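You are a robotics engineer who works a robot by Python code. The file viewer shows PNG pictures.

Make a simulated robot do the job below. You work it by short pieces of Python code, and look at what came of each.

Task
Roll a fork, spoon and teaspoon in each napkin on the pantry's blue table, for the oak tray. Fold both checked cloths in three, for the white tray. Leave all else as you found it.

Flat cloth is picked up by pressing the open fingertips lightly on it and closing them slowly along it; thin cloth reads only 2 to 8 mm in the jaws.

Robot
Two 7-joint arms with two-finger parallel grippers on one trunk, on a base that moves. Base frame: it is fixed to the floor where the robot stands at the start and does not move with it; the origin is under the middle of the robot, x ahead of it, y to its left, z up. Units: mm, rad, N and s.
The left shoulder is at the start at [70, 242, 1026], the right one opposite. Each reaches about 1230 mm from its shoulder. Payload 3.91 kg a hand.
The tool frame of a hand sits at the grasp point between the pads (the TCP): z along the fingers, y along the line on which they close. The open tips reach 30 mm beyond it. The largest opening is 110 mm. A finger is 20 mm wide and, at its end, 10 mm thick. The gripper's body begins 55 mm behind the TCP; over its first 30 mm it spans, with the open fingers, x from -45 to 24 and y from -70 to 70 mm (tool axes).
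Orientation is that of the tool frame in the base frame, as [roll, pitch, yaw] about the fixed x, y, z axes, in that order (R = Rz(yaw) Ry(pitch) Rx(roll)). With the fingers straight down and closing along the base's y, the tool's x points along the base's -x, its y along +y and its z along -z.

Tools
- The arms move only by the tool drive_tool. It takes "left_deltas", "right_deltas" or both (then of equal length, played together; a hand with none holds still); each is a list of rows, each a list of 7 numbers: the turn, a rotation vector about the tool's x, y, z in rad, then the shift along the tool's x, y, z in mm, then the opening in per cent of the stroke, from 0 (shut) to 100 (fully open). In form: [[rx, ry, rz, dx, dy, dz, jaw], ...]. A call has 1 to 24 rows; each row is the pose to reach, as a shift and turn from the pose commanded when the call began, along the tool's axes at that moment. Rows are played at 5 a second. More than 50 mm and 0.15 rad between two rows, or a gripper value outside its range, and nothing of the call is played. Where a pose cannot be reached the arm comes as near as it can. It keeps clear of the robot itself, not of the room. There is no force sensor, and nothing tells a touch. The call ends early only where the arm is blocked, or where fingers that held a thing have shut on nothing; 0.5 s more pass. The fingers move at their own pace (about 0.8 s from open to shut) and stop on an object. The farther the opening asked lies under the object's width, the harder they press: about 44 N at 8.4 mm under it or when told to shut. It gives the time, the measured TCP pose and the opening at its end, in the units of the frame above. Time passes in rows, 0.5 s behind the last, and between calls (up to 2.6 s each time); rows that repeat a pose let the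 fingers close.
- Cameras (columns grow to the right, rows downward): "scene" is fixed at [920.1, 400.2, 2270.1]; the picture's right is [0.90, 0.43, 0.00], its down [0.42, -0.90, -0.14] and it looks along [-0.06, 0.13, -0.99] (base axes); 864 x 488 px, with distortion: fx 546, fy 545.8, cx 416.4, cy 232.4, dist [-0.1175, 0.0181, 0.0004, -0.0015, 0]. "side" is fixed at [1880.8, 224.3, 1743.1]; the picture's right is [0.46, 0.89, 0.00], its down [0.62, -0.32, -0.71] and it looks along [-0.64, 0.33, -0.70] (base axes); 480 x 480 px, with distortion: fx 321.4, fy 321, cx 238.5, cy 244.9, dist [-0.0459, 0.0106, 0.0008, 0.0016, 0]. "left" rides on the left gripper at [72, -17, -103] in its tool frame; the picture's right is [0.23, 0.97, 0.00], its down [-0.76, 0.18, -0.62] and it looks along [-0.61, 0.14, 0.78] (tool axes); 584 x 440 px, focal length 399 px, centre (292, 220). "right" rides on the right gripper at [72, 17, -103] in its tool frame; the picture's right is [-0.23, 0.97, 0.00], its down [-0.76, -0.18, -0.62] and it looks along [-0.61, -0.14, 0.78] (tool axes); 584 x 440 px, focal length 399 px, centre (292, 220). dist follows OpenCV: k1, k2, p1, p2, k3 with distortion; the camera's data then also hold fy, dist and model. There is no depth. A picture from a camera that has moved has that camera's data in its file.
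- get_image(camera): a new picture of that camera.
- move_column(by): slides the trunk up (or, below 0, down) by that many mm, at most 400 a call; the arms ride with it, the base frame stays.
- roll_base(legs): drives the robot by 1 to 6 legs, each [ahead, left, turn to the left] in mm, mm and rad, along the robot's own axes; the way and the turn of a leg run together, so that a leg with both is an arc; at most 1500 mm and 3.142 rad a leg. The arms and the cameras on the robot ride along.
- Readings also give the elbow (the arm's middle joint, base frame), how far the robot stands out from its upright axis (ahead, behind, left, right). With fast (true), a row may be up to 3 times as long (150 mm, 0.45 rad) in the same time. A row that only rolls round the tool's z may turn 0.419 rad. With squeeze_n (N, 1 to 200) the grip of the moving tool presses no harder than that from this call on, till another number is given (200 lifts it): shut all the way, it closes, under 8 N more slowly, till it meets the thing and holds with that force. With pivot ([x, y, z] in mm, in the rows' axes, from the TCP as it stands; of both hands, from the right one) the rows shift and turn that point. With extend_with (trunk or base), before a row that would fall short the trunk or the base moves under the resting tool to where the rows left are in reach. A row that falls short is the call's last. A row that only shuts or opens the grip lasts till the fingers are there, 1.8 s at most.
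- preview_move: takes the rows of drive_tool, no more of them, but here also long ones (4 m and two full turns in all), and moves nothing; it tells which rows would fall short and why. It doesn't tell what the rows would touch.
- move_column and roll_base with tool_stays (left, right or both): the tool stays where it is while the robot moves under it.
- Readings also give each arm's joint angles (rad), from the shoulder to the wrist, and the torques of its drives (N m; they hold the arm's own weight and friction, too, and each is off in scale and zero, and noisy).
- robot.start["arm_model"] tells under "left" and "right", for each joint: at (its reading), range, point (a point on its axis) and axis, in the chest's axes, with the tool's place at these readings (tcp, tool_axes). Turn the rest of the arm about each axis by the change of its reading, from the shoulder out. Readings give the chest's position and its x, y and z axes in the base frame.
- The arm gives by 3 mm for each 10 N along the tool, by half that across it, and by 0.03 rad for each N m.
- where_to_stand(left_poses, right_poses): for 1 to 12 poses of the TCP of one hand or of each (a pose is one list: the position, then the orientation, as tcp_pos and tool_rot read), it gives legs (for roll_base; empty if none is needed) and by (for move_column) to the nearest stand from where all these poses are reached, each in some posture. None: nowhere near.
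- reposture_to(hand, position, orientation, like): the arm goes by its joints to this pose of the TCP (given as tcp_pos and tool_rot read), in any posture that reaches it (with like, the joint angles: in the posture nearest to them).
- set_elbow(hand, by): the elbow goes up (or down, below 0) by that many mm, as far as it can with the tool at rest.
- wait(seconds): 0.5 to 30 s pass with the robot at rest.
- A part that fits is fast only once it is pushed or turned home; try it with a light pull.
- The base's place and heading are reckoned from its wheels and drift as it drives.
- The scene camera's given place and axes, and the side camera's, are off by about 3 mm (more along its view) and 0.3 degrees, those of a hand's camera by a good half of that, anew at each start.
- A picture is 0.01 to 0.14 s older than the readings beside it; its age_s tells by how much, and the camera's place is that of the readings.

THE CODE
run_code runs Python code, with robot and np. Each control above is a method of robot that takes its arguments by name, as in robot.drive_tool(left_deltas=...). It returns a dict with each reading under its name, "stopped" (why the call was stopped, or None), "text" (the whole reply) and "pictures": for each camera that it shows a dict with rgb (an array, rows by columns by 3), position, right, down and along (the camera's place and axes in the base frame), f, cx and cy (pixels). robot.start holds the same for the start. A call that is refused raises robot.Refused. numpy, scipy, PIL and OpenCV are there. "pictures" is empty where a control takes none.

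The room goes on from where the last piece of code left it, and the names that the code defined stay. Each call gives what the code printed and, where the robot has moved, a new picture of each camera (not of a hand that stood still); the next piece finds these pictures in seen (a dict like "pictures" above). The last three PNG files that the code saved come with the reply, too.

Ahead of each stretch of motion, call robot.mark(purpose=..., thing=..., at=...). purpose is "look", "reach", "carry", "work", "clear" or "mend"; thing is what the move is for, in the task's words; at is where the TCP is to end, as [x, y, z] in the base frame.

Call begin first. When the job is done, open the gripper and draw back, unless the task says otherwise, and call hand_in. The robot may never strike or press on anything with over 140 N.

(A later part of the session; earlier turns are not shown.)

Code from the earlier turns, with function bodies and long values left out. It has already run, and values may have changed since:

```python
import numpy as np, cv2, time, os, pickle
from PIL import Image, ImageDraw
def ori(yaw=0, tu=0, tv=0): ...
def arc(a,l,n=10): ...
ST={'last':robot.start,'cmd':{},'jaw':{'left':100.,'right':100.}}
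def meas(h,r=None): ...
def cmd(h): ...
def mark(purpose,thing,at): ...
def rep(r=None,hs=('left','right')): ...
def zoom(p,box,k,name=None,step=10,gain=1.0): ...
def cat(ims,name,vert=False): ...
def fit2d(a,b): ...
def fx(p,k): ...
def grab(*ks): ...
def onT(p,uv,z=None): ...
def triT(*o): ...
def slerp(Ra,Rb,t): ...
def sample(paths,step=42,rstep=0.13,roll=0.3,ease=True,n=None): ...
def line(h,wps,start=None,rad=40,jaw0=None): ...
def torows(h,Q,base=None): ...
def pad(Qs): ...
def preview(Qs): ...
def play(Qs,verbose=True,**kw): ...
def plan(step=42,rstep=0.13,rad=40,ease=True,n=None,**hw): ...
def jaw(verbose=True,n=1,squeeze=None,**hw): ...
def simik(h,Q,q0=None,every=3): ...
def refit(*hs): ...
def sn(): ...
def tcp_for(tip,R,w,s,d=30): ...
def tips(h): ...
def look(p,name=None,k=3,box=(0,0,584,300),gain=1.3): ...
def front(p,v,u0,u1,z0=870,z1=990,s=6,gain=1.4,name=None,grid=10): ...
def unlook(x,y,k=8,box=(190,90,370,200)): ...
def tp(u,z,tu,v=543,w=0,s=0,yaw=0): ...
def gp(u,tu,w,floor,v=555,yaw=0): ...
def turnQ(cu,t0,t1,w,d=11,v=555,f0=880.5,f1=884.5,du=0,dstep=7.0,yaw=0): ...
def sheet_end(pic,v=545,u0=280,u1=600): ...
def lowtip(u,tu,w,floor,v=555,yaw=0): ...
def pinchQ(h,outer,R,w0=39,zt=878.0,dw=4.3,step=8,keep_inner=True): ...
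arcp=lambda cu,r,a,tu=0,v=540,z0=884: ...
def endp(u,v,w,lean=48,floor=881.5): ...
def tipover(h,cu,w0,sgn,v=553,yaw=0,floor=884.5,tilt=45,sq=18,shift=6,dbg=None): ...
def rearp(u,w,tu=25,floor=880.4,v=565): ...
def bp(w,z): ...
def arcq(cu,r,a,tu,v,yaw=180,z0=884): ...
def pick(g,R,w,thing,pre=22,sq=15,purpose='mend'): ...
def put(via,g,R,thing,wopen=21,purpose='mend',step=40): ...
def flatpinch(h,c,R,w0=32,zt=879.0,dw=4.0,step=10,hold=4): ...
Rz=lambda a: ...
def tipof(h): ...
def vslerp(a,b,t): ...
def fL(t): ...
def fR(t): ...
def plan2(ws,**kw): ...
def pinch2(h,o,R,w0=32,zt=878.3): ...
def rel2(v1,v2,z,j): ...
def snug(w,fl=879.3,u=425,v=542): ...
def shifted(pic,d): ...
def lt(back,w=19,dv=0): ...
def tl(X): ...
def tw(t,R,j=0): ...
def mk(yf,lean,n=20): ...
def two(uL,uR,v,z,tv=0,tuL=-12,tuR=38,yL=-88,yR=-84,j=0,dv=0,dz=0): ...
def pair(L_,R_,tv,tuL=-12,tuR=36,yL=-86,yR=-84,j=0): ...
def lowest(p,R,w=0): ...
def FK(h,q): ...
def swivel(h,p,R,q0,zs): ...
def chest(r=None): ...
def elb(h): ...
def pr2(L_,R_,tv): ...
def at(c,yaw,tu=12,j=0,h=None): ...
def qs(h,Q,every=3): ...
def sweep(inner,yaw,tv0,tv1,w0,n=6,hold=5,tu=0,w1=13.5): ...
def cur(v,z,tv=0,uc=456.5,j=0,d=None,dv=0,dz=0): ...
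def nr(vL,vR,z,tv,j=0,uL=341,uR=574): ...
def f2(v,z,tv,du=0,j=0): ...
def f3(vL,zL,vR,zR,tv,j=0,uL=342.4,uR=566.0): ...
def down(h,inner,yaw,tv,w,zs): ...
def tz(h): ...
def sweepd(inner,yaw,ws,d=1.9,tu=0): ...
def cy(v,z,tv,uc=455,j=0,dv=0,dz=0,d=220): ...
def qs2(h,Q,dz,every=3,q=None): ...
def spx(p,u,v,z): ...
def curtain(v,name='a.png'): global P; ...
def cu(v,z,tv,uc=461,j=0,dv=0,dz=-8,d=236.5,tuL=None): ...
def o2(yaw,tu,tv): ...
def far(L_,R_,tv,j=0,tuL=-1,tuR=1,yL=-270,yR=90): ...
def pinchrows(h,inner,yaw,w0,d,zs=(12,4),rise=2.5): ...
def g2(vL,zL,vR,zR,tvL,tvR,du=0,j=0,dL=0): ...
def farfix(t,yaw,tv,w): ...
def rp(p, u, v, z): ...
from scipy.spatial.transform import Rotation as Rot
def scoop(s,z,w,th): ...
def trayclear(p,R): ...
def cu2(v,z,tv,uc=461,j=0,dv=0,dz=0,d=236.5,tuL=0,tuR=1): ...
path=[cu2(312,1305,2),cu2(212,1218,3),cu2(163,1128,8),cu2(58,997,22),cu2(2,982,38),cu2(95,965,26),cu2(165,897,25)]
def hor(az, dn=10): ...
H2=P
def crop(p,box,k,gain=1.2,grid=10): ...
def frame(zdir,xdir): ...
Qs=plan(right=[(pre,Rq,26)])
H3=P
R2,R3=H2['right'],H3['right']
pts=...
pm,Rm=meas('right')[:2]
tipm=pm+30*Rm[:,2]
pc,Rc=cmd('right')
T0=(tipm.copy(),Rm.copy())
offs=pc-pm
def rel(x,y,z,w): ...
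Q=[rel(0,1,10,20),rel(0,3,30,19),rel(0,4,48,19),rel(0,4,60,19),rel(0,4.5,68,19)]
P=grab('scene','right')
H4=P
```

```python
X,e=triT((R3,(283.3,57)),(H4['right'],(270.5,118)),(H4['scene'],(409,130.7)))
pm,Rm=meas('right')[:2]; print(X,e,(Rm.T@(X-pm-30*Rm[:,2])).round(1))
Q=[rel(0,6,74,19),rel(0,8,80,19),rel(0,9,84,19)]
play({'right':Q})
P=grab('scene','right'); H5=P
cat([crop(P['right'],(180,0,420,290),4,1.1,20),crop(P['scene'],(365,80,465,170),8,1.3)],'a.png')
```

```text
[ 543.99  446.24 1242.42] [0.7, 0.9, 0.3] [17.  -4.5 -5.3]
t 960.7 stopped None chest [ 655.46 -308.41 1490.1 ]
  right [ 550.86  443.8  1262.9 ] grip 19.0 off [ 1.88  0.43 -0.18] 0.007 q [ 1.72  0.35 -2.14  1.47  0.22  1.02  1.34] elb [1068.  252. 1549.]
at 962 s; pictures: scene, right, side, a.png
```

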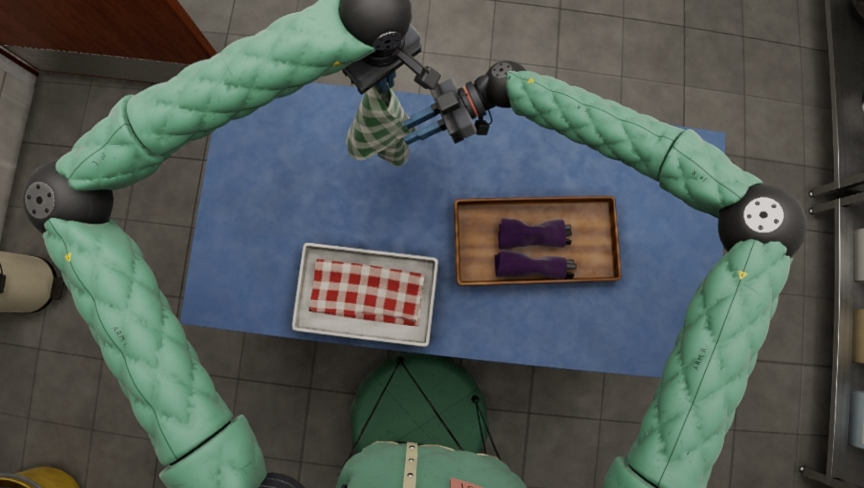

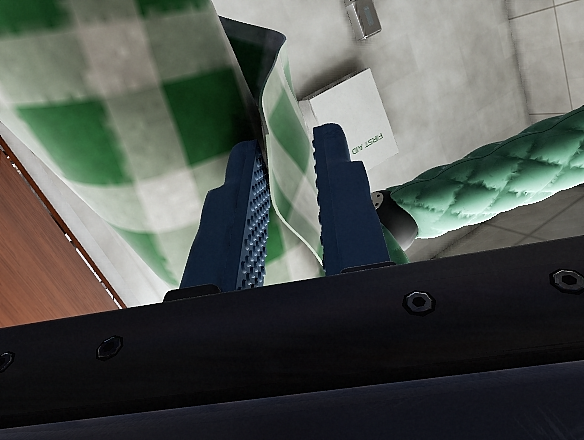

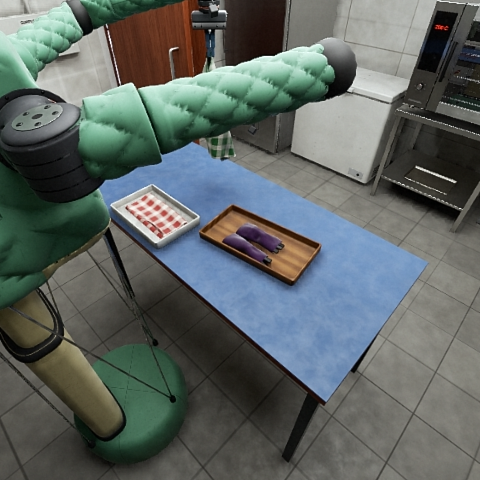

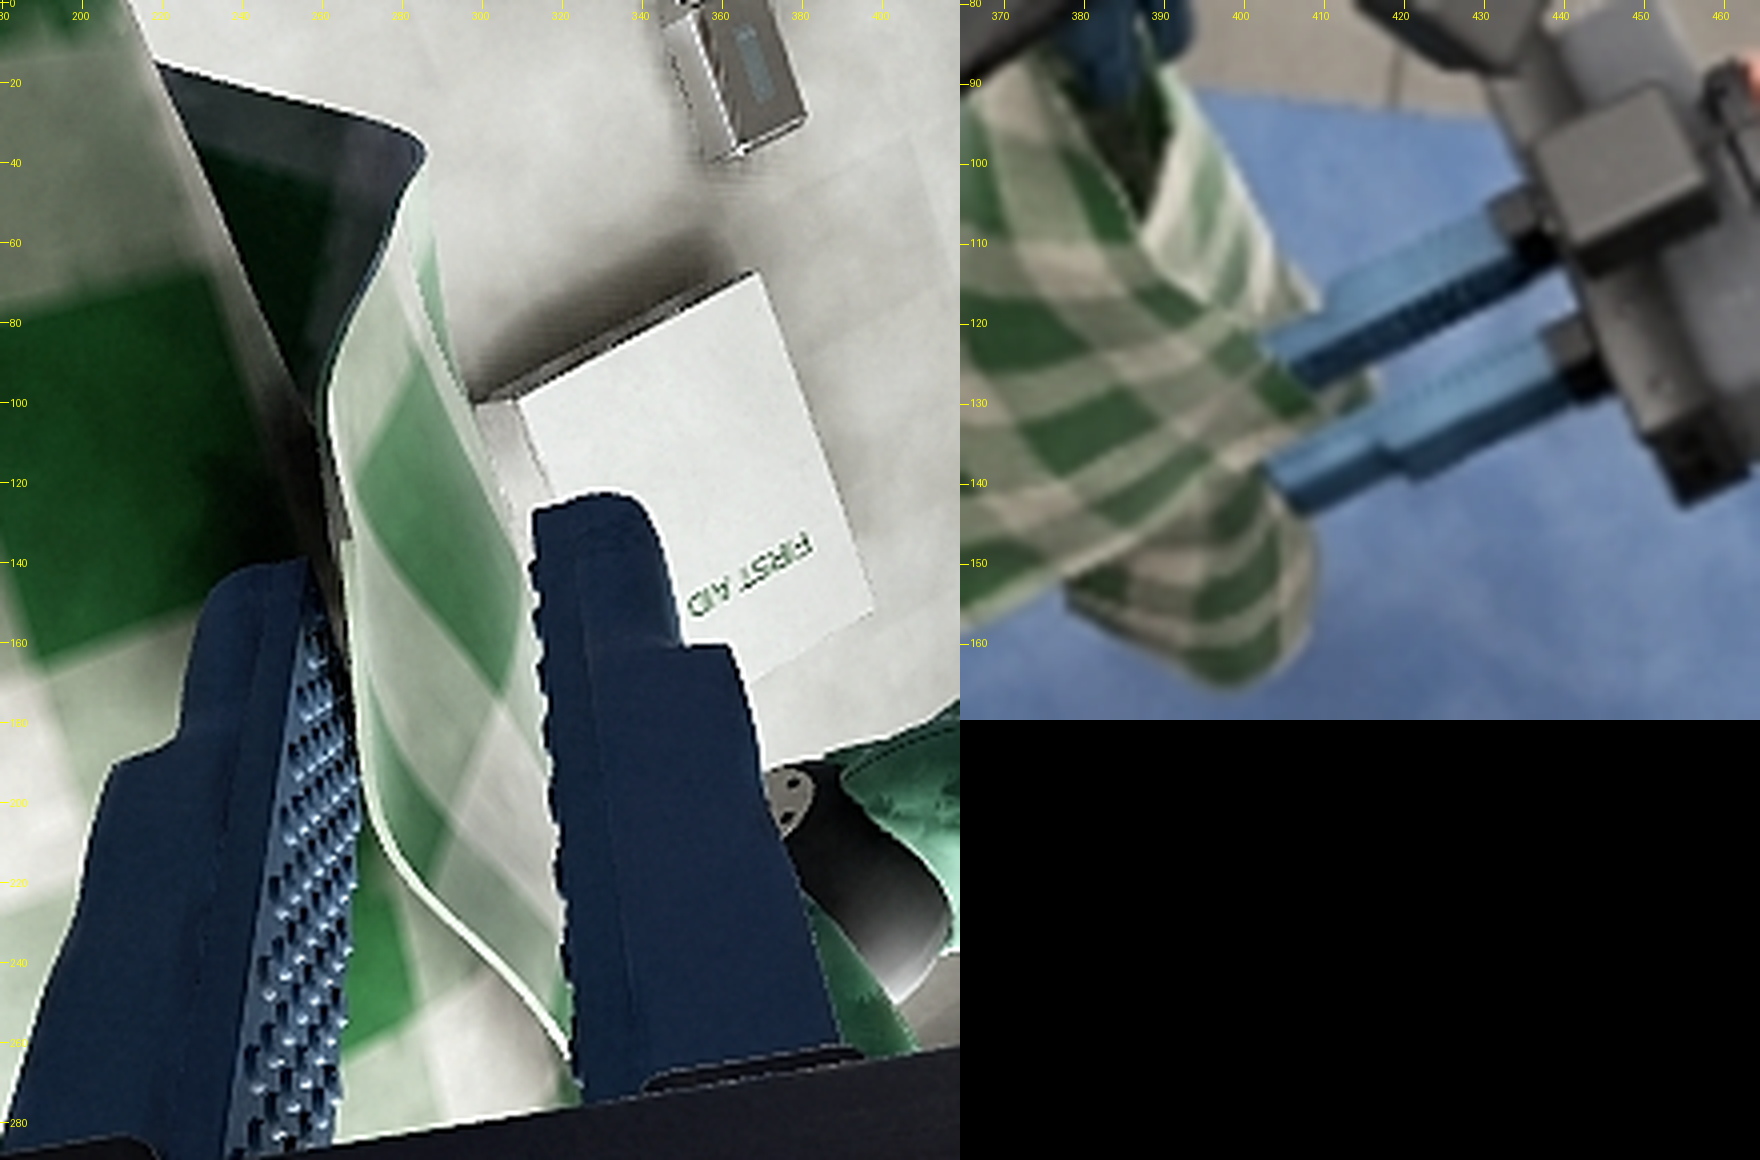

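```python
X,e=triT((H5['right'],(266,135)),(H5['scene'],(408.7,133)))
pm,Rm=meas('right')[:2]; print(X,e,(Rm.T@(X-pm-30*Rm[:,2])).round(1))
Q=[rel(0,8,83.5,13.5)]+[rel(0,8,83,0)]*5
play({'right':Q},squeeze_n=20)
P=grab('scene','right'); H6=P
cat([crop(P['right'],(180,0,420,290),4,1.1,20),crop(P['scene'],(365,80,465,170),8,1.3)],'a.png')
```

```text
[ 544.03  441.43 1242.51] [0.3, 0.3] [ 17.4  -5.1 -18.2]
t 963.6 stopped None chest [ 655.5  -308.31 1491.3 ]
  right [ 550.71  445.14 1263.1 ] grip 1.8 off [ 1.33  0.41 -0.02] 0.005 q [ 1.72  0.35 -2.15  1.47  0.23  1.03  1.33] elb [1066.  253. 1552.]
at 964 s; pictures: scene, right, side, a.png
```

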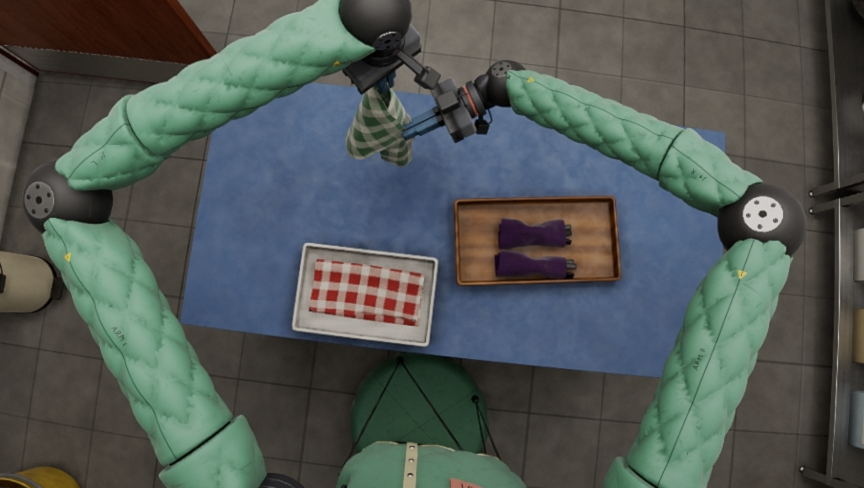

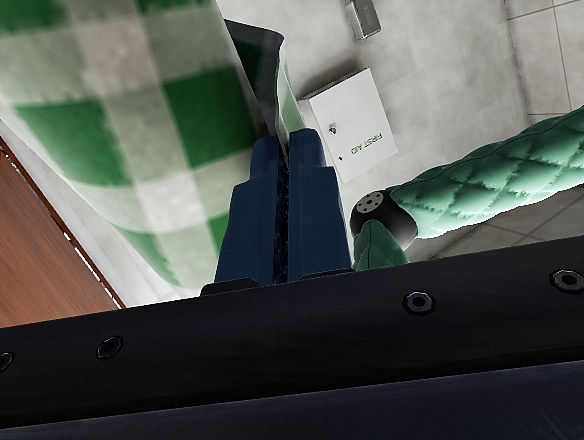

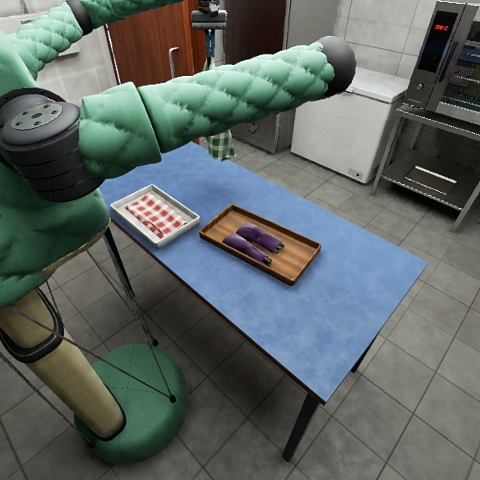

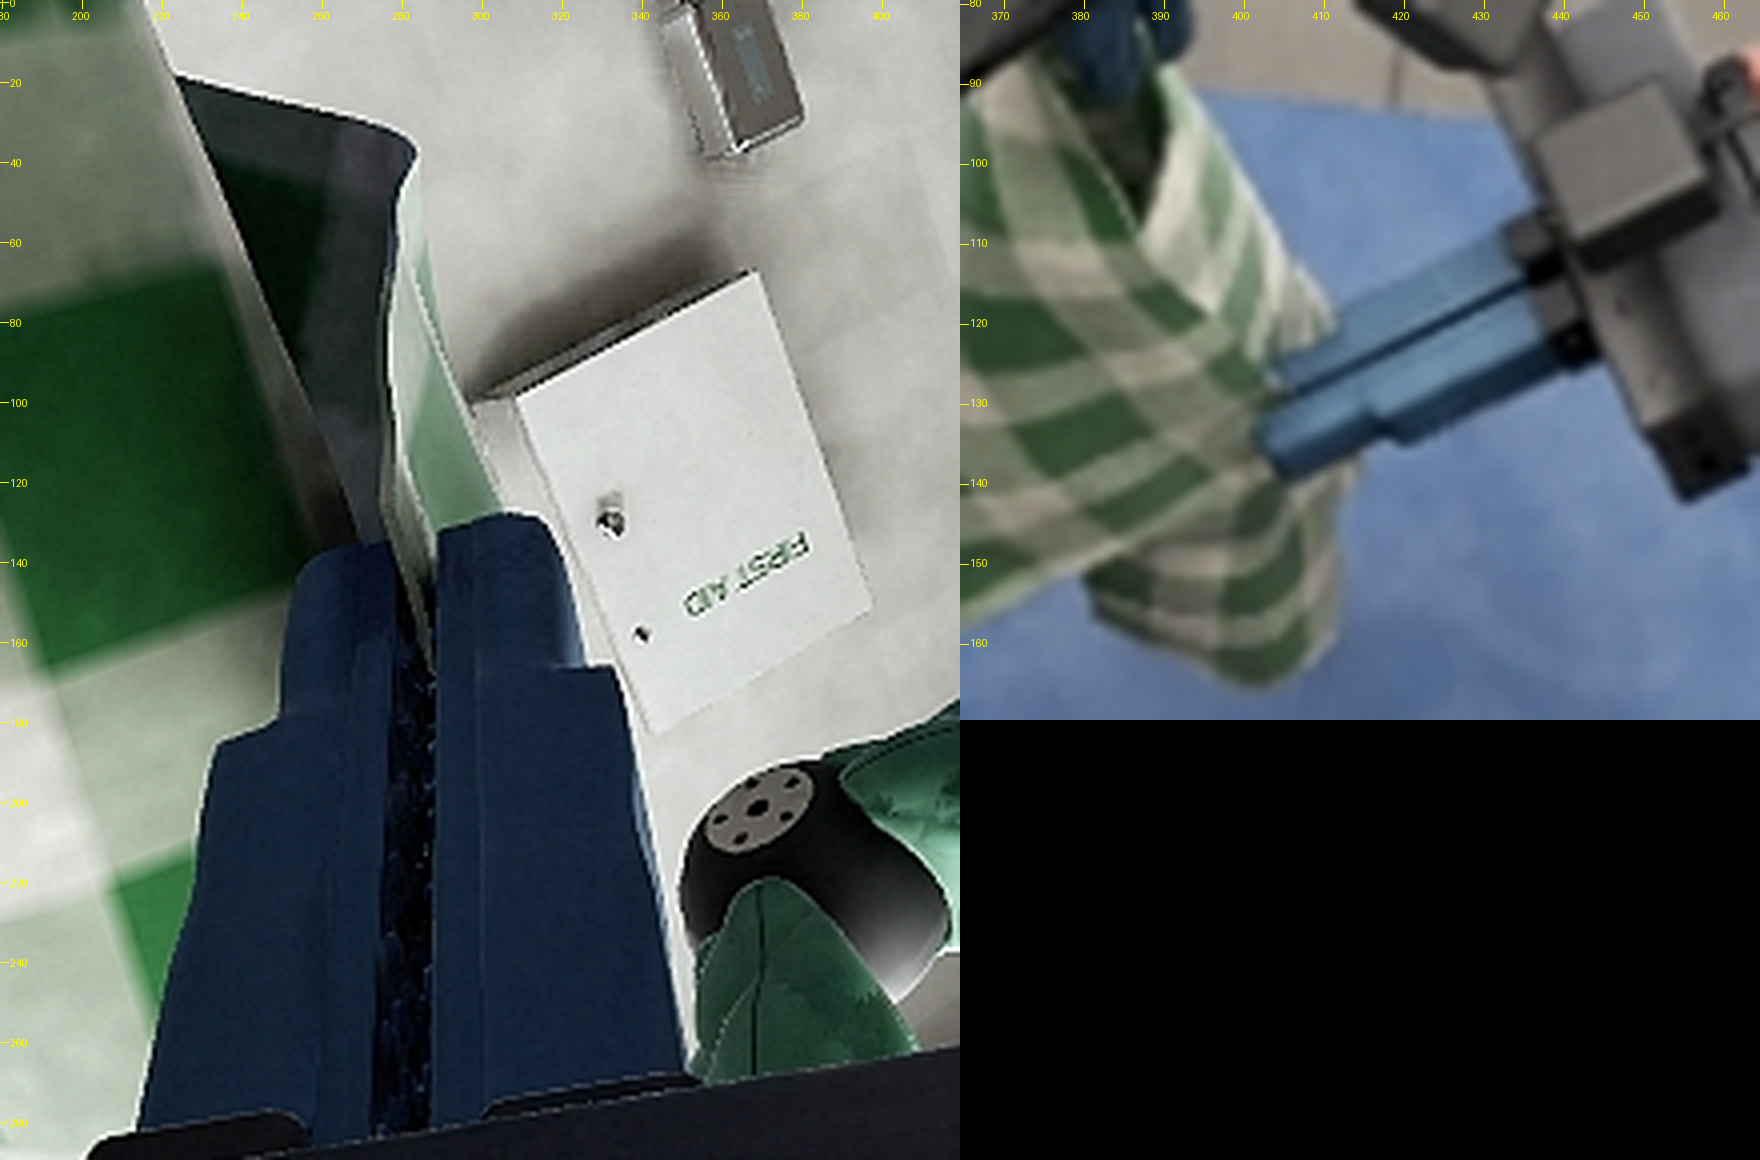

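```python
def tp(tip,R,j=0): return (np.array(tip,float)-30*R[:,2],R,j)
Ls=[np.array(x,float) for x in [(490,445,1440),(465,432,1425),(425,415,1395),(370,400,1350)]]
wl=[tp(Ls[0],ori(-245,0,0)),tp(Ls[1],ori(-175,0,0)),tp(Ls[2],ori(-120,0,0)),tp(Ls[3],ori(-90,0,0))]
wr=[tp(Ls[0]+[45,-15,-180],hor(200,18)),tp(Ls[1]+[85,-10,-165],hor(190,28)),tp(Ls[2]+[145,0,-118],hor(182,50)),tp(Ls[3]+[195,0,0],hor(180,90))]
Qs=plan(rstep=0.14,left=wl,right=wr)
print(len(Qs['left']))
print([int(np.linalg.norm(a[0]+30*a[1][:,2]-b[0]-30*b[1][:,2])) for a,b in zip(Qs['left'],Qs['right'])])
qs('left',Qs['left'],5); qs('right',Qs['right'],3)
```

```text
31
[186, 186, 186, 186, 186, 186, 186, 185, 185, 185, 185, 185, 184, 184, 184, 184, 184, 183, 183, 183, 182, 182, 182, 183, 183, 183, 180, 180, 183, 190, 195]
left 0 [ 499.  450. 1440.] [ 1.74  0.75 -1.47  1.77 -1.41  1.75 -1.22] 0.0 0.0 [  87.  182. 1564.]
left 5 [ 494.  447. 1440.] [ 1.88  0.76 -1.67  1.78 -1.33  1.64 -0.56] 0.0 0.0 [  82.  166. 1617.]
left 10 [ 486.  443. 1437.] [ 1.98  0.76 -1.79  1.8  -1.28  1.57  0.1 ] 0.0 0.0 [  78.  152. 1648.]
left 15 [ 472.  436. 1429.] [ 2.03  0.78 -1.87  1.82 -1.26  1.52  0.77] 0.0 0.0 [  69.  138. 1662.]
left 20 [ 450.  426. 1414.] [ 2.05  0.82 -1.92  1.86 -1.26  1.49  1.44] 0.0 0.0 [  53.  122. 1662.]
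left 25 [ 418.  414. 1389.] [ 2.05  0.89 -1.95  1.9  -1.29  1.47  2.08] 0.0 0.0 [  28.  102. 1649.]
left 30 [ 370.  400. 1350.] [ 2.01  0.98 -1.96  1.95 -1.36  1.46  2.5 ] 0.0 0.0 [  -6.   73. 1618.]
right 0 [ 525.  430. 1256.] [ 1.7   0.34 -2.13  1.45  0.2   1.02  1.34] 0.0 0.0 [1066.  264. 1537.]
right 3 [ 528.  430. 1257.] [ 1.67  0.39 -2.06  1.49  0.11  0.94  1.35] 0.0 0.0 [1089.  257. 1524.]
right 6 [ 532.  430. 1259.] [ 1.65  0.43 -2.01  1.54  0.03  0.86  1.35] 0.0 0.0 [1108.  250. 1514.]
right 9 [ 536.  429. 1260.] [ 1.64  0.46 -1.98  1.58 -0.03  0.78  1.36] 0.0 0.0 [1124.  244. 1510.]
right 12 [ 541.  427. 1260.] [ 1.67  0.48 -1.99  1.63 -0.09  0.7   1.44] 0.0 0.0 [1134.  238. 1523.]
right 15 [ 546.  424. 1260.] [ 1.7   0.5  -2.01  1.68 -0.16  0.62  1.53] 0.0 0.0 [1142.  234. 1538.]
right 18 [ 551.  422. 1262.] [ 1.77  0.5  -2.06  1.73 -0.23  0.54  1.64] 0.0 0.0 [1142.  229. 1567.]
right 21 [ 560.  418. 1268.] [ 1.91  0.45 -2.18  1.78 -0.32  0.47  1.84] 0.0 0.0 [1120.  224. 1637.]
right 24 [ 567.  416. 1276.] [ 2.05  0.37 -2.29  1.81 -0.43  0.45  2.06] 0.0 0.0 [1084.  214. 1703.]
right 27 [ 567.  407. 1313.] [ 2.26  0.17 -2.4   1.78 -0.57  0.63  2.38] 0.0 0.0 [ 978.  181. 1810.]
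right 30 [ 565.  400. 1350.] [ 2.33  0.04 -2.37  1.71 -0.71  0.93  2.59] 0.0 0.0 [ 908.  160. 1844.]
at 964 s; pictures: none, as the robot has not moved
```

```python
q0=np.array(ST['last']['right_joint angles']); print(q0)
try: print(FK('right',q0))
except Exception as e: print(e)
print(meas('right'))
```

```text
-
-
[ 1.72  0.35 -2.15  1.47  0.23  1.03  1.33]
(array([ 553.89,  438.65, 1269.15]), array([[ 0.3 ,  0.44, -0.85],
       [-0.06, -0.88, -0.48],
       [-0.95,  0.19, -0.24]]), [array([ 816.56, -249.05, 1491.44]), array([ 903.14, -250.86, 1491.18]), array([ 961.36, -101.12, 1513.74]), array([1068.14,  262.36, 1547.84]), array([ 966.06,  369.97, 1478.01]), array([ 714.59,  529.23, 1314.75]), array([ 668.06,  502.99, 1301.6 ])])
(array([ 550.71,  445.14, 1263.1 ]), array([[ 0.31,  0.44, -0.85],
       [-0.06, -0.88, -0.48],
       [-0.95,  0.2 , -0.24]]))
at 964 s; pictures: none, as the robot has not moved
```

```python
from scipy.optimize import least_squares
def ikz(h,p,R,q,z):
    q=np.array(q,float)
    for _ in range(4):
        def f(x):
            pp,RR,pt=FK(h,x); return np.r_[pp-p,200*Rot.from_matrix(R.T@RR).as_rotvec(),0.3*(pt[3][2]-z),0.5*(x-q)]
        q=least_squares(f,q).x
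    return q
def ikw(h,tip,w,q,z):
    q=np.array(q,float)
    def f(x):
        pp,RR,pt=FK(h,np.r_[x,w]); return np.r_[pp+30*RR[:,2]-tip,0.3*(pt[3][2]-z),0.5*(x-q[:4])]
    x=least_squares(f,q[:4]).x; return np.r_[x,w]
pT,RT_,_=tp(Ls[3]+[195,0,0],hor(180,90))
qT=ikz('right',pT,RT_,[1.6,0.4,-2,1.8,1.2,-1.4,0.5],1550); print(qT.round(2))
def azdn(R): z=R[:,2]; return round(np.degrees(np.arctan2(z[1],z[0]))%360),round(np.degrees(np.arcsin(-z[2])))
tipsR=[Ls[0]+[45,-15,-180],Ls[1]+[85,-10,-165],Ls[2]+[145,0,-118],Ls[3]+[195,0,0]]
q=q0.copy()
for t,tip in zip((0.2,0.42,0.68,1),tipsR):
    w=q0[4:]+t*(qT[4:]-q0[4:]); q=ikw('right',tip,w,q,1545); pp,RR,pt=FK('right',q)
    print(t,q.round(2),azdn(RR),'y',RR[:,1].round(2),pt[3].round())
```

```text
[ 1.69  0.32 -1.56  1.71  1.68 -1.6  -0.19]
0.2 [ 1.73  0.49 -2.12  1.73  0.52  0.5   1.02] (183, 13) y [ 0.04 -1.    0.07] [1139.  234. 1545.]
0.42 [ 1.72  0.57 -2.02  1.94  0.84 -0.08  0.69] (163, 26) y [-0.28 -0.96 -0.04] [1178.  213. 1545.]
0.68 [ 1.71  0.55 -1.81  1.99  1.22 -0.76  0.29] (147, 50) y [-0.32 -0.93 -0.2 ] [1164.  221. 1545.]
1 [ 1.68  0.32 -1.55  1.71  1.68 -1.6  -0.19] (208, 89) y [-0.   -1.    0.01] [1049.  268. 1545.]
at 964 s; pictures: none, as the robot has not moved
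```

```python
from scipy.interpolate import PchipInterpolator as PC
N=30
ts=np.linspace(0,1,N+1)
kt=[0,0.27,0.53,0.77,1]
tL0=tipof('left'); tR0=tipof('right')
fL=PC(kt,np.array([tL0]+Ls)); fR=PC(kt,np.array([tR0]+tipsR)); fy=PC(kt,[-315,-250,-180,-120,-90]); fw=PC(kt,[0,0.2,0.42,0.68,1])
ease=lambda t: np.interp(t,[0,0.06,0.12,0.88,0.94,1],[0,0.03,0.085,0.915,0.97,1])
q=q0.copy(); QL=[];QR=[]; Rfk0=FK('right',q0)[1]; Rc=cmd('right')[1]
for t in ease(ts[1:]):
    w=q0[4:]+fw(t)*(qT[4:]-q0[4:]); q=ikw('right',fR(t),w,q,1545); RR=FK('right',q)[1]
    QR.append(tp(fR(t),RR)); QL.append(tp(fL(t),ori(float(fy(t)),0,0)))
QR[-1]=tp(fR(1),hor(180,90))
def steps(Q,h):
    P_=[cmd(h)]+[(a,b) for a,b,_ in Q]
    return max(np.linalg.norm(a[0]-b[0]) for a,b in zip(P_,P_[1:])),max(Rot.from_matrix(a[1].T@b[1]).magnitude() for a,b in zip(P_,P_[1:]))
print(steps(QL,'left'),steps(QR,'right'))
print([int(np.linalg.norm(a[0]+30*a[1][:,2]-b[0]-30*b[1][:,2])) for a,b in zip(QL,QR)])
r=preview({'right':QR[1::2]+[p[1] for p in path]})
```

```text
(np.float64(11.541741266369051), 0.17539111612259353) (np.float64(13.71538434271934), 0.11376580963960582)
[186, 186, 185, 185, 185, 184, 185, 185, 186, 186, 186, 186, 185, 185, 185, 185, 186, 186, 186, 186, 187, 187, 186, 185, 183, 183, 185, 188, 191, 194]
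right hand would fall short: row 14, 15, 16 (row 14: the arm would meet the other arm; short by 8.0 mm and 0.07 rad; another posture of the arm reaches the last pose; with extend_with the robot looks for a place from which the rows are in reach)
at 964 s; pictures: scene, side
```

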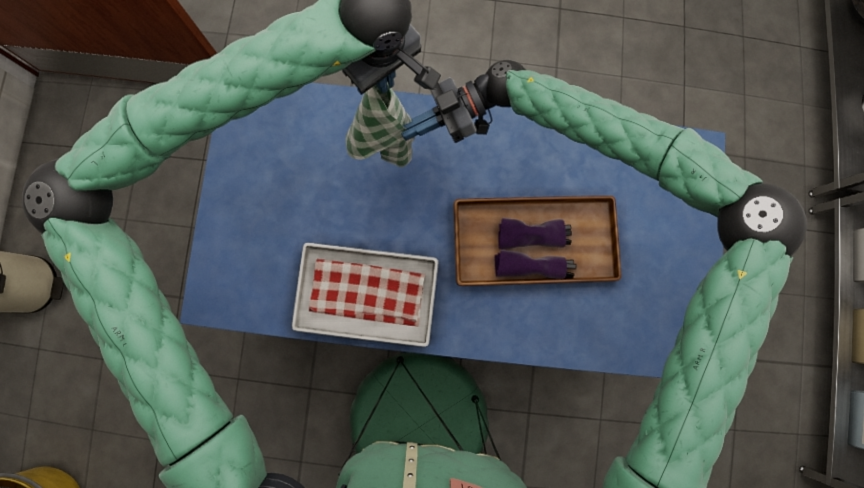

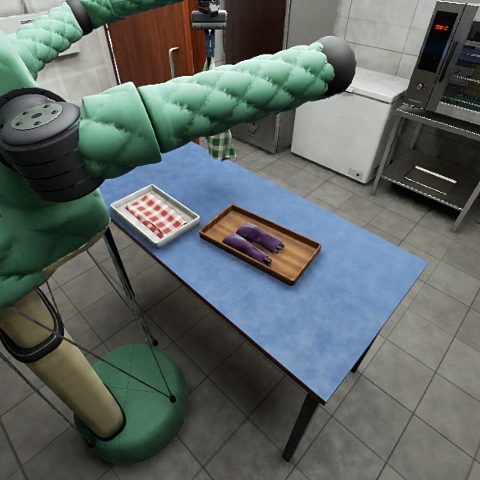

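```python
N=36; ts=np.linspace(0,1,N+1)
q=q0.copy(); QL=[];QR=[]
for t in ease(ts[1:]):
    w=q0[4:]+fw(t)*(qT[4:]-q0[4:]); q=ikw('right',fR(t),w,q,1545); RR=FK('right',q)[1]
    QR.append(tp(fR(t),RR)); QL.append(tp(fL(t),ori(float(fy(t)),0,0)))
QR[-1]=tp(fR(1),hor(180,90))
print(steps(QL,'left'),steps(QR,'right'))
r=preview({'left':QL[2::3]+[p[0] for p in path],'right':QR[2::3]+[p[1] for p in path]})
```

```text
(np.float64(9.575893858175526), 0.14627941523562707) (np.float64(11.748251736832447), 0.09566739819453952)
left hand would fall short: row 9, 10, 11, 12, 13, 14, 15, 16, 17, 18, 19 (row 9: joint 7 at its end (1 is at the shoulder); short by 4.0 mm and 1.204 rad; another posture of the arm reaches the last pose; with extend_with the robot looks for a place from which the rows are in reach)
at 964 s; pictures: scene, side
```

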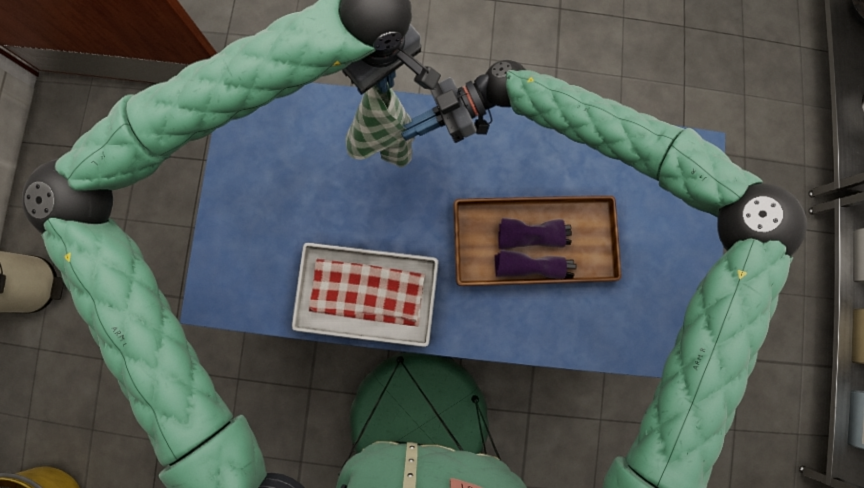

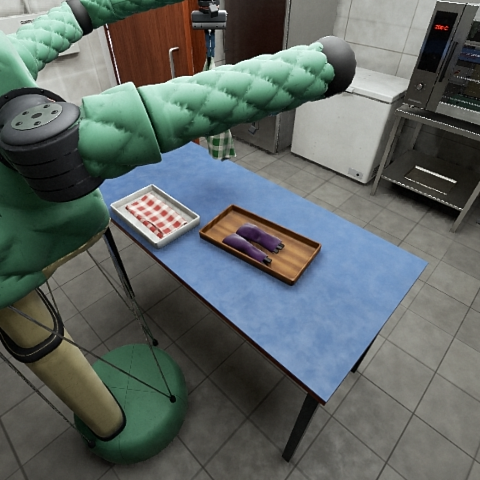

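```python
mark('work','green checked cloth (spread it)',(565,400,1380))
play({'left':QL[:20],'right':QR[:20]},squeeze_n=20)
r=ST['last']
print(r['left_grip_width'],r['right_grip_width'])
P=grab('scene','side','left','right')
cat([crop(P['scene'],(320,60,480,220),5,1.3),look(P['right'],None,2,(0,0,584,300),1.1)],'a.png')
```

```text
t 969.4 stopped None chest [ 655.59 -310.06 1490.2 ]
  left [ 460.51  429.42 1452.  ] grip 2.1 off [-0.52 -0.68 -0.33] 0.002 q [ 1.77  0.83 -1.52  1.86 -1.4   1.72  1.2 ] elb [  50.  142. 1570.]
  right [ 577.65  411.8  1274.7 ] grip 1.8 off [ 0.23 -0.43  0.22] 0.005 q [ 1.81  0.55 -2.1   1.98  0.39 -0.11  1.19] elb [1168.  202. 1585.]
2.1 1.8
at 971 s; pictures: scene, right, left, side, a.png
```

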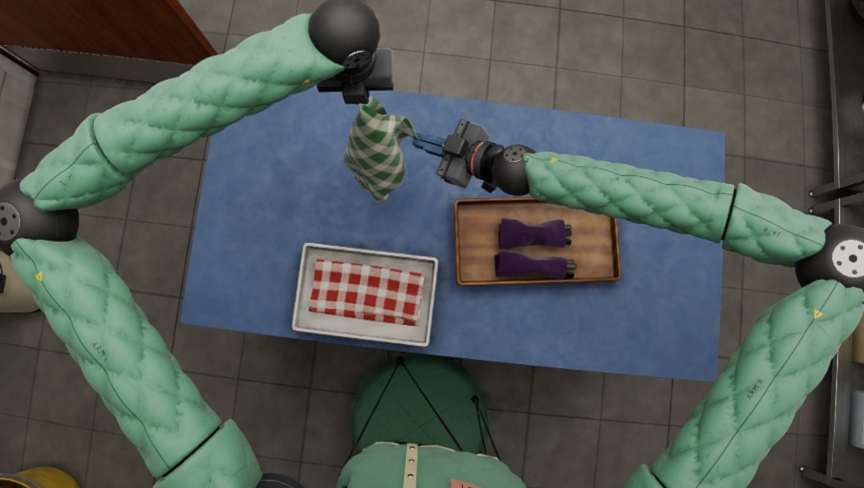

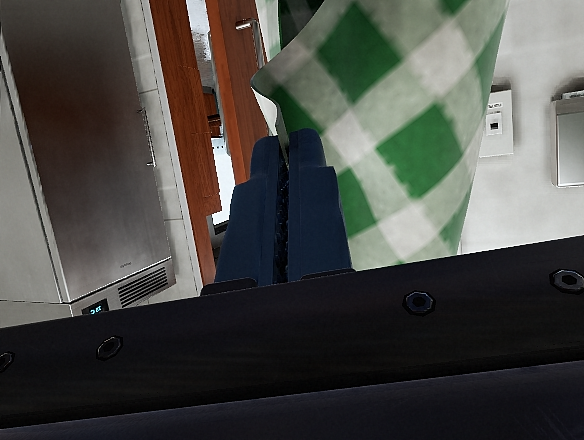

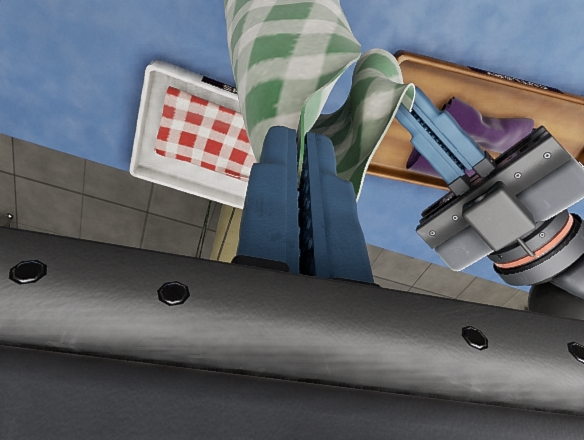

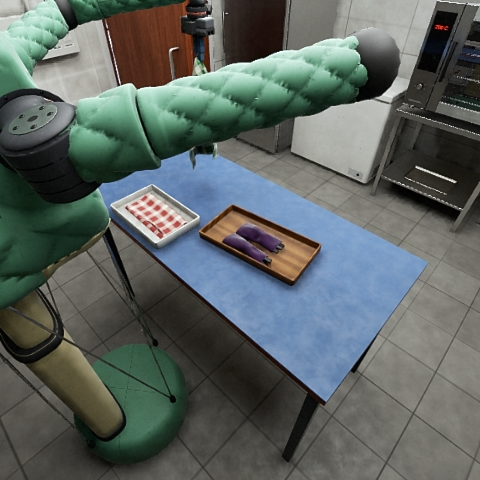

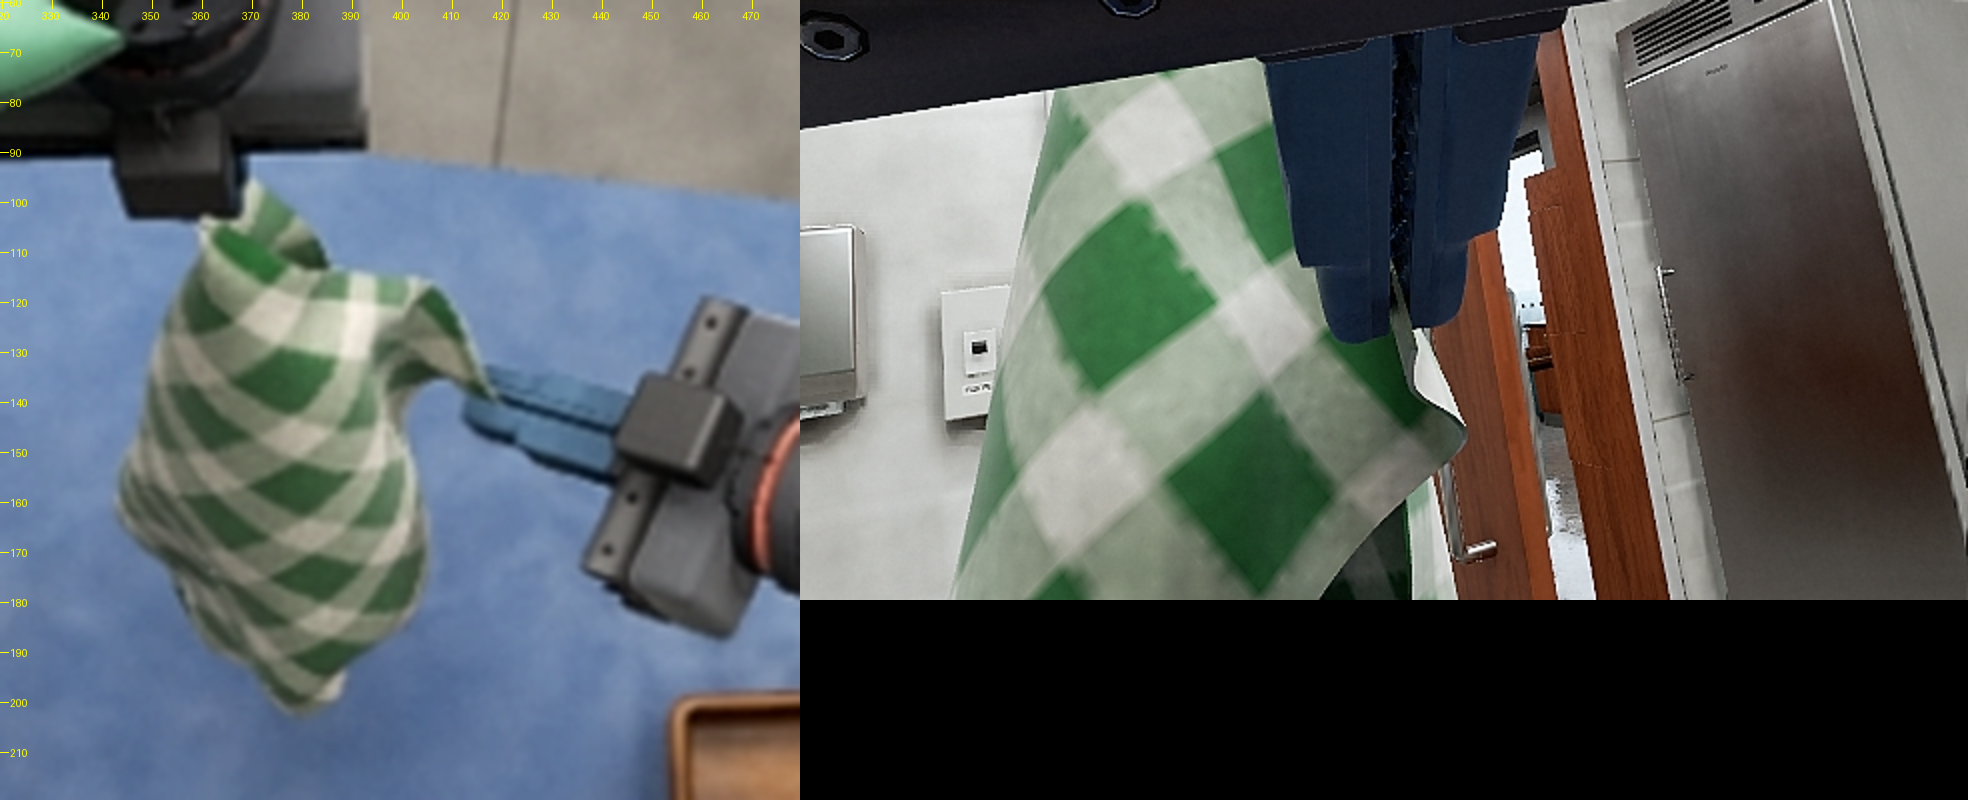

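```python
QR2=[(p+np.array([15,0,0])*min(1,(i+1)/12),R,j) for i,(p,R,j) in enumerate(QR[20:])]
play({'left':QL[20:],'right':QR2},squeeze_n=20)
P=grab('scene','side','left','right')
cat([crop(P['scene'],(270,70,470,240),5,1.3),cat([look(P['left'],None,1.5,(0,0,584,300),1.1) if False else Image.fromarray(P['left']['rgb']).rotate(180),Image.fromarray(P['right']['rgb']).rotate(180)],None,vert=True)],'a.png')
```

```text
t 976.1 stopped None chest [ 652.57 -310.42 1491.  ]
  left [ 370.94  400.87 1380.1 ] grip 2.1 off [0.94 0.87 0.1 ] 0.005 q [ 1.74  1.01 -1.61  1.96 -1.46  1.63  2.54] elb [ -15.   74. 1545.]
  right [ 581.45  400.56 1379.9 ] grip 1.8 off [ 1.45  0.56 -0.1 ] 0.004 q [ 2.19  0.21 -2.17  1.75  2.15 -1.09 -0.38] elb [ 996.  185. 1786.]
at 977 s; pictures: scene, right, left, side, a.png
```

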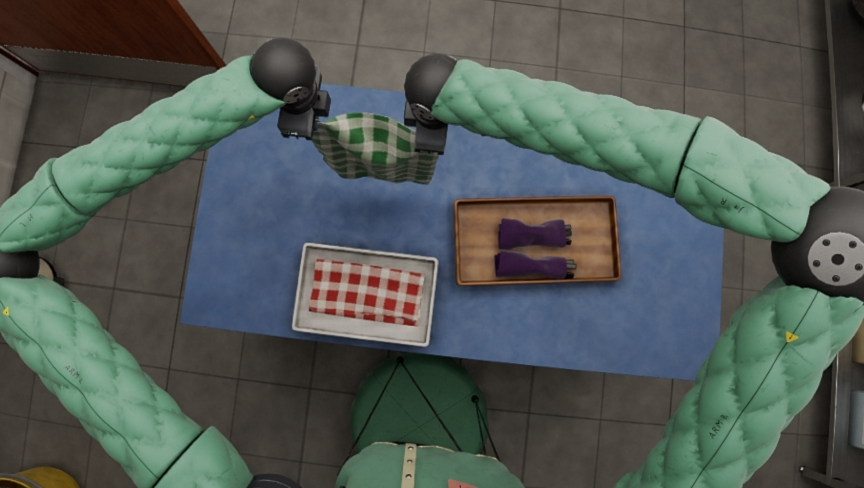

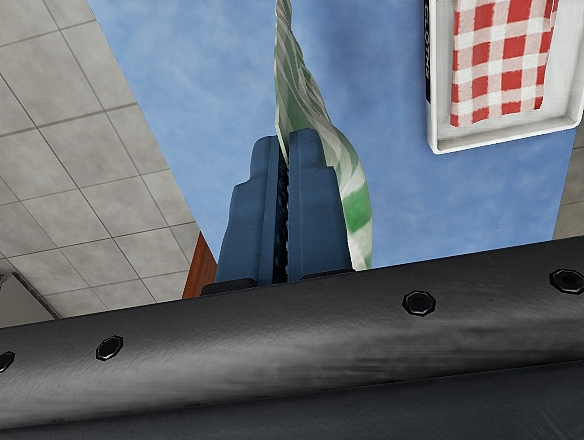

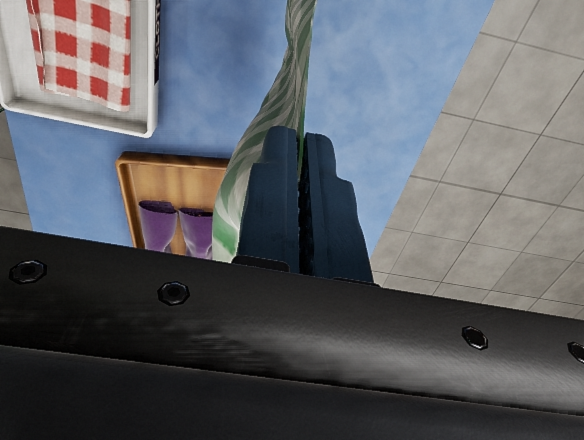

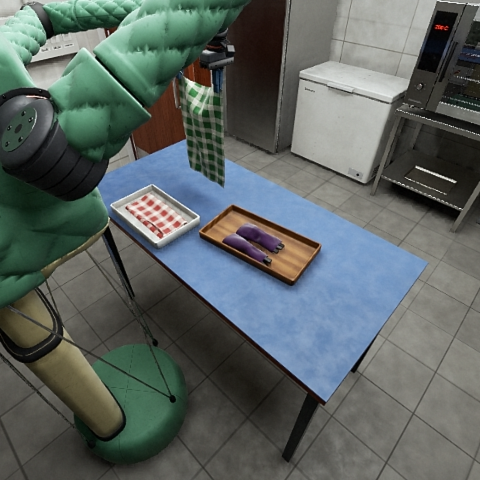

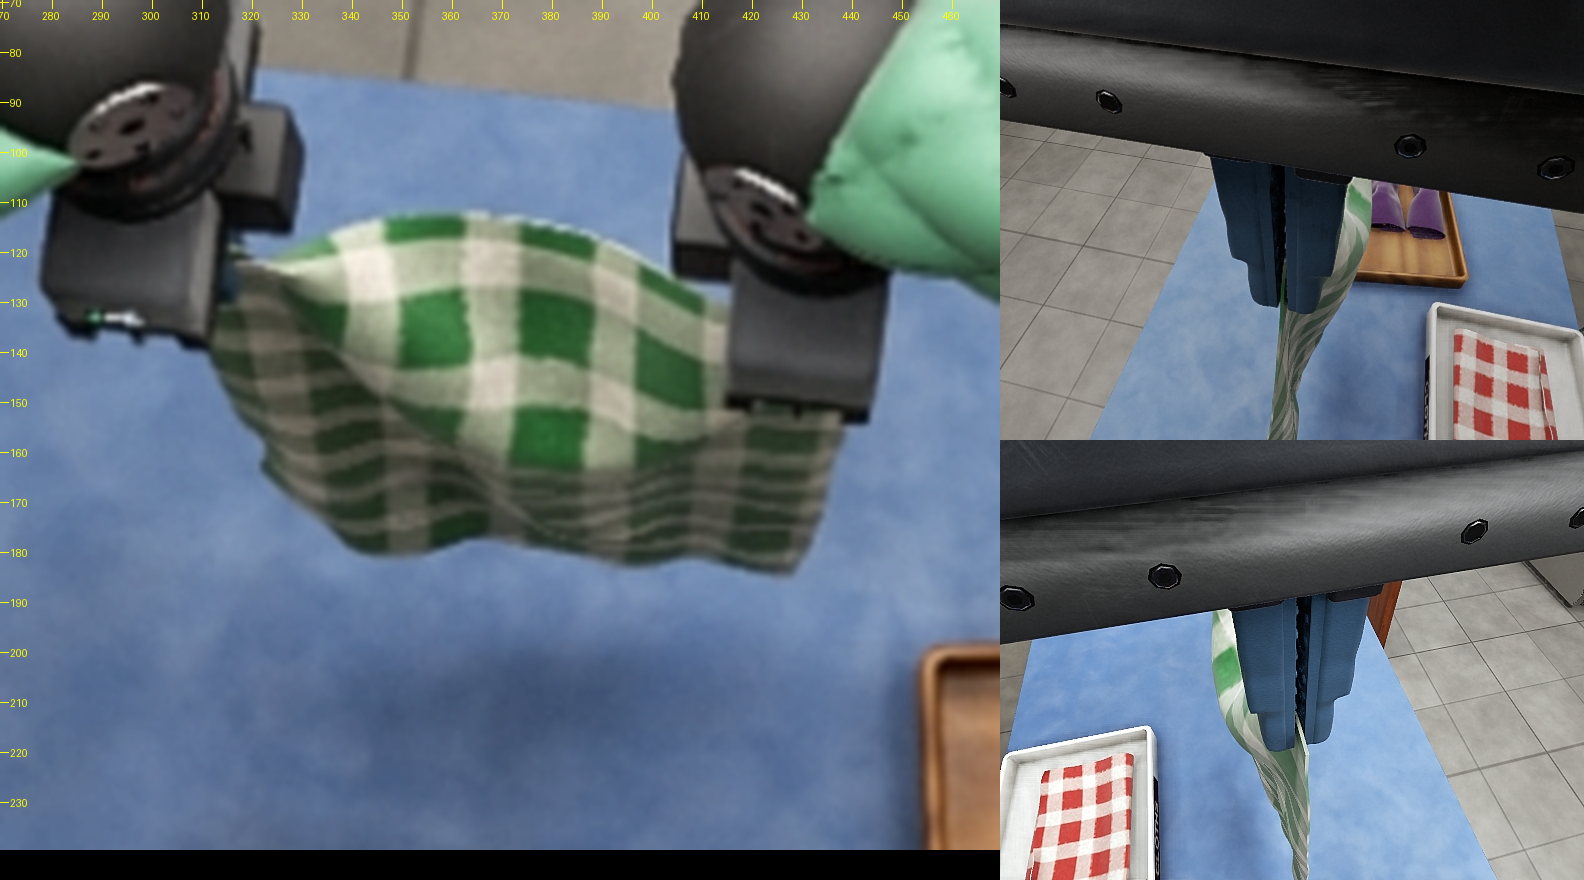

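```python
curtain(400,'a.png')
P=grab('side','left')
cat([crop(P['side'],(160,55,240,195),7,1.3),crop(P['left'],(200,0,370,280),4,1.3,20)],'b.png')
```

```text
at 977 s; pictures: b.png
```

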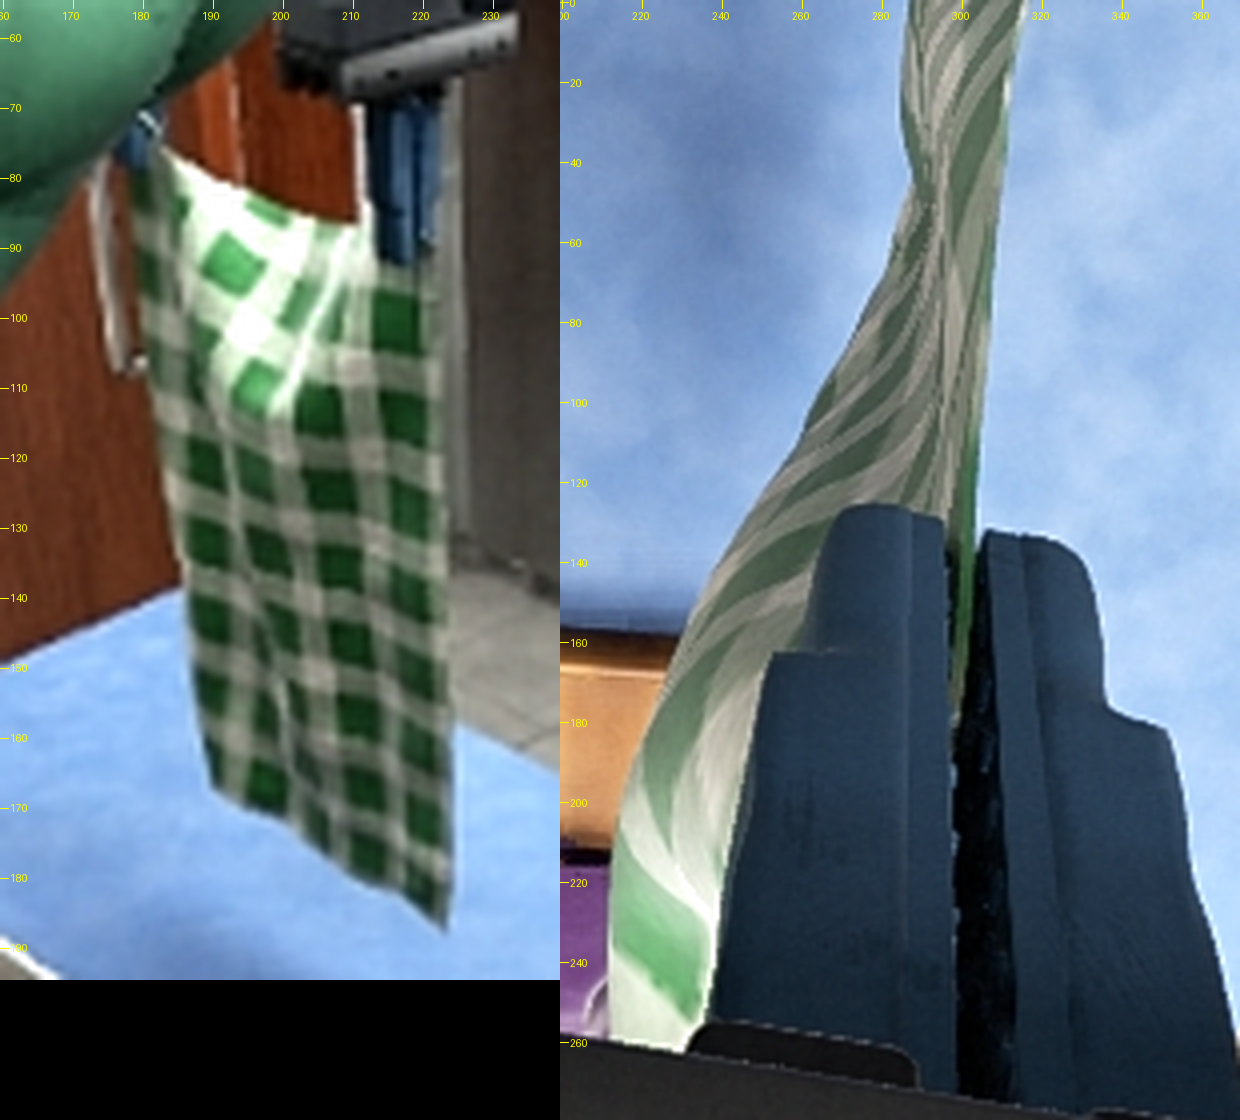

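```python
P=grab('side','scene')
cat([front(P['side'],400,300,660,930,1420,s=2.2,gain=1.4,grid=50),front(P['scene'],400,300,660,930,1420,s=2.2,gain=1.4,grid=50)],'a.png')
```

```text
at 977 s; pictures: a.png
```

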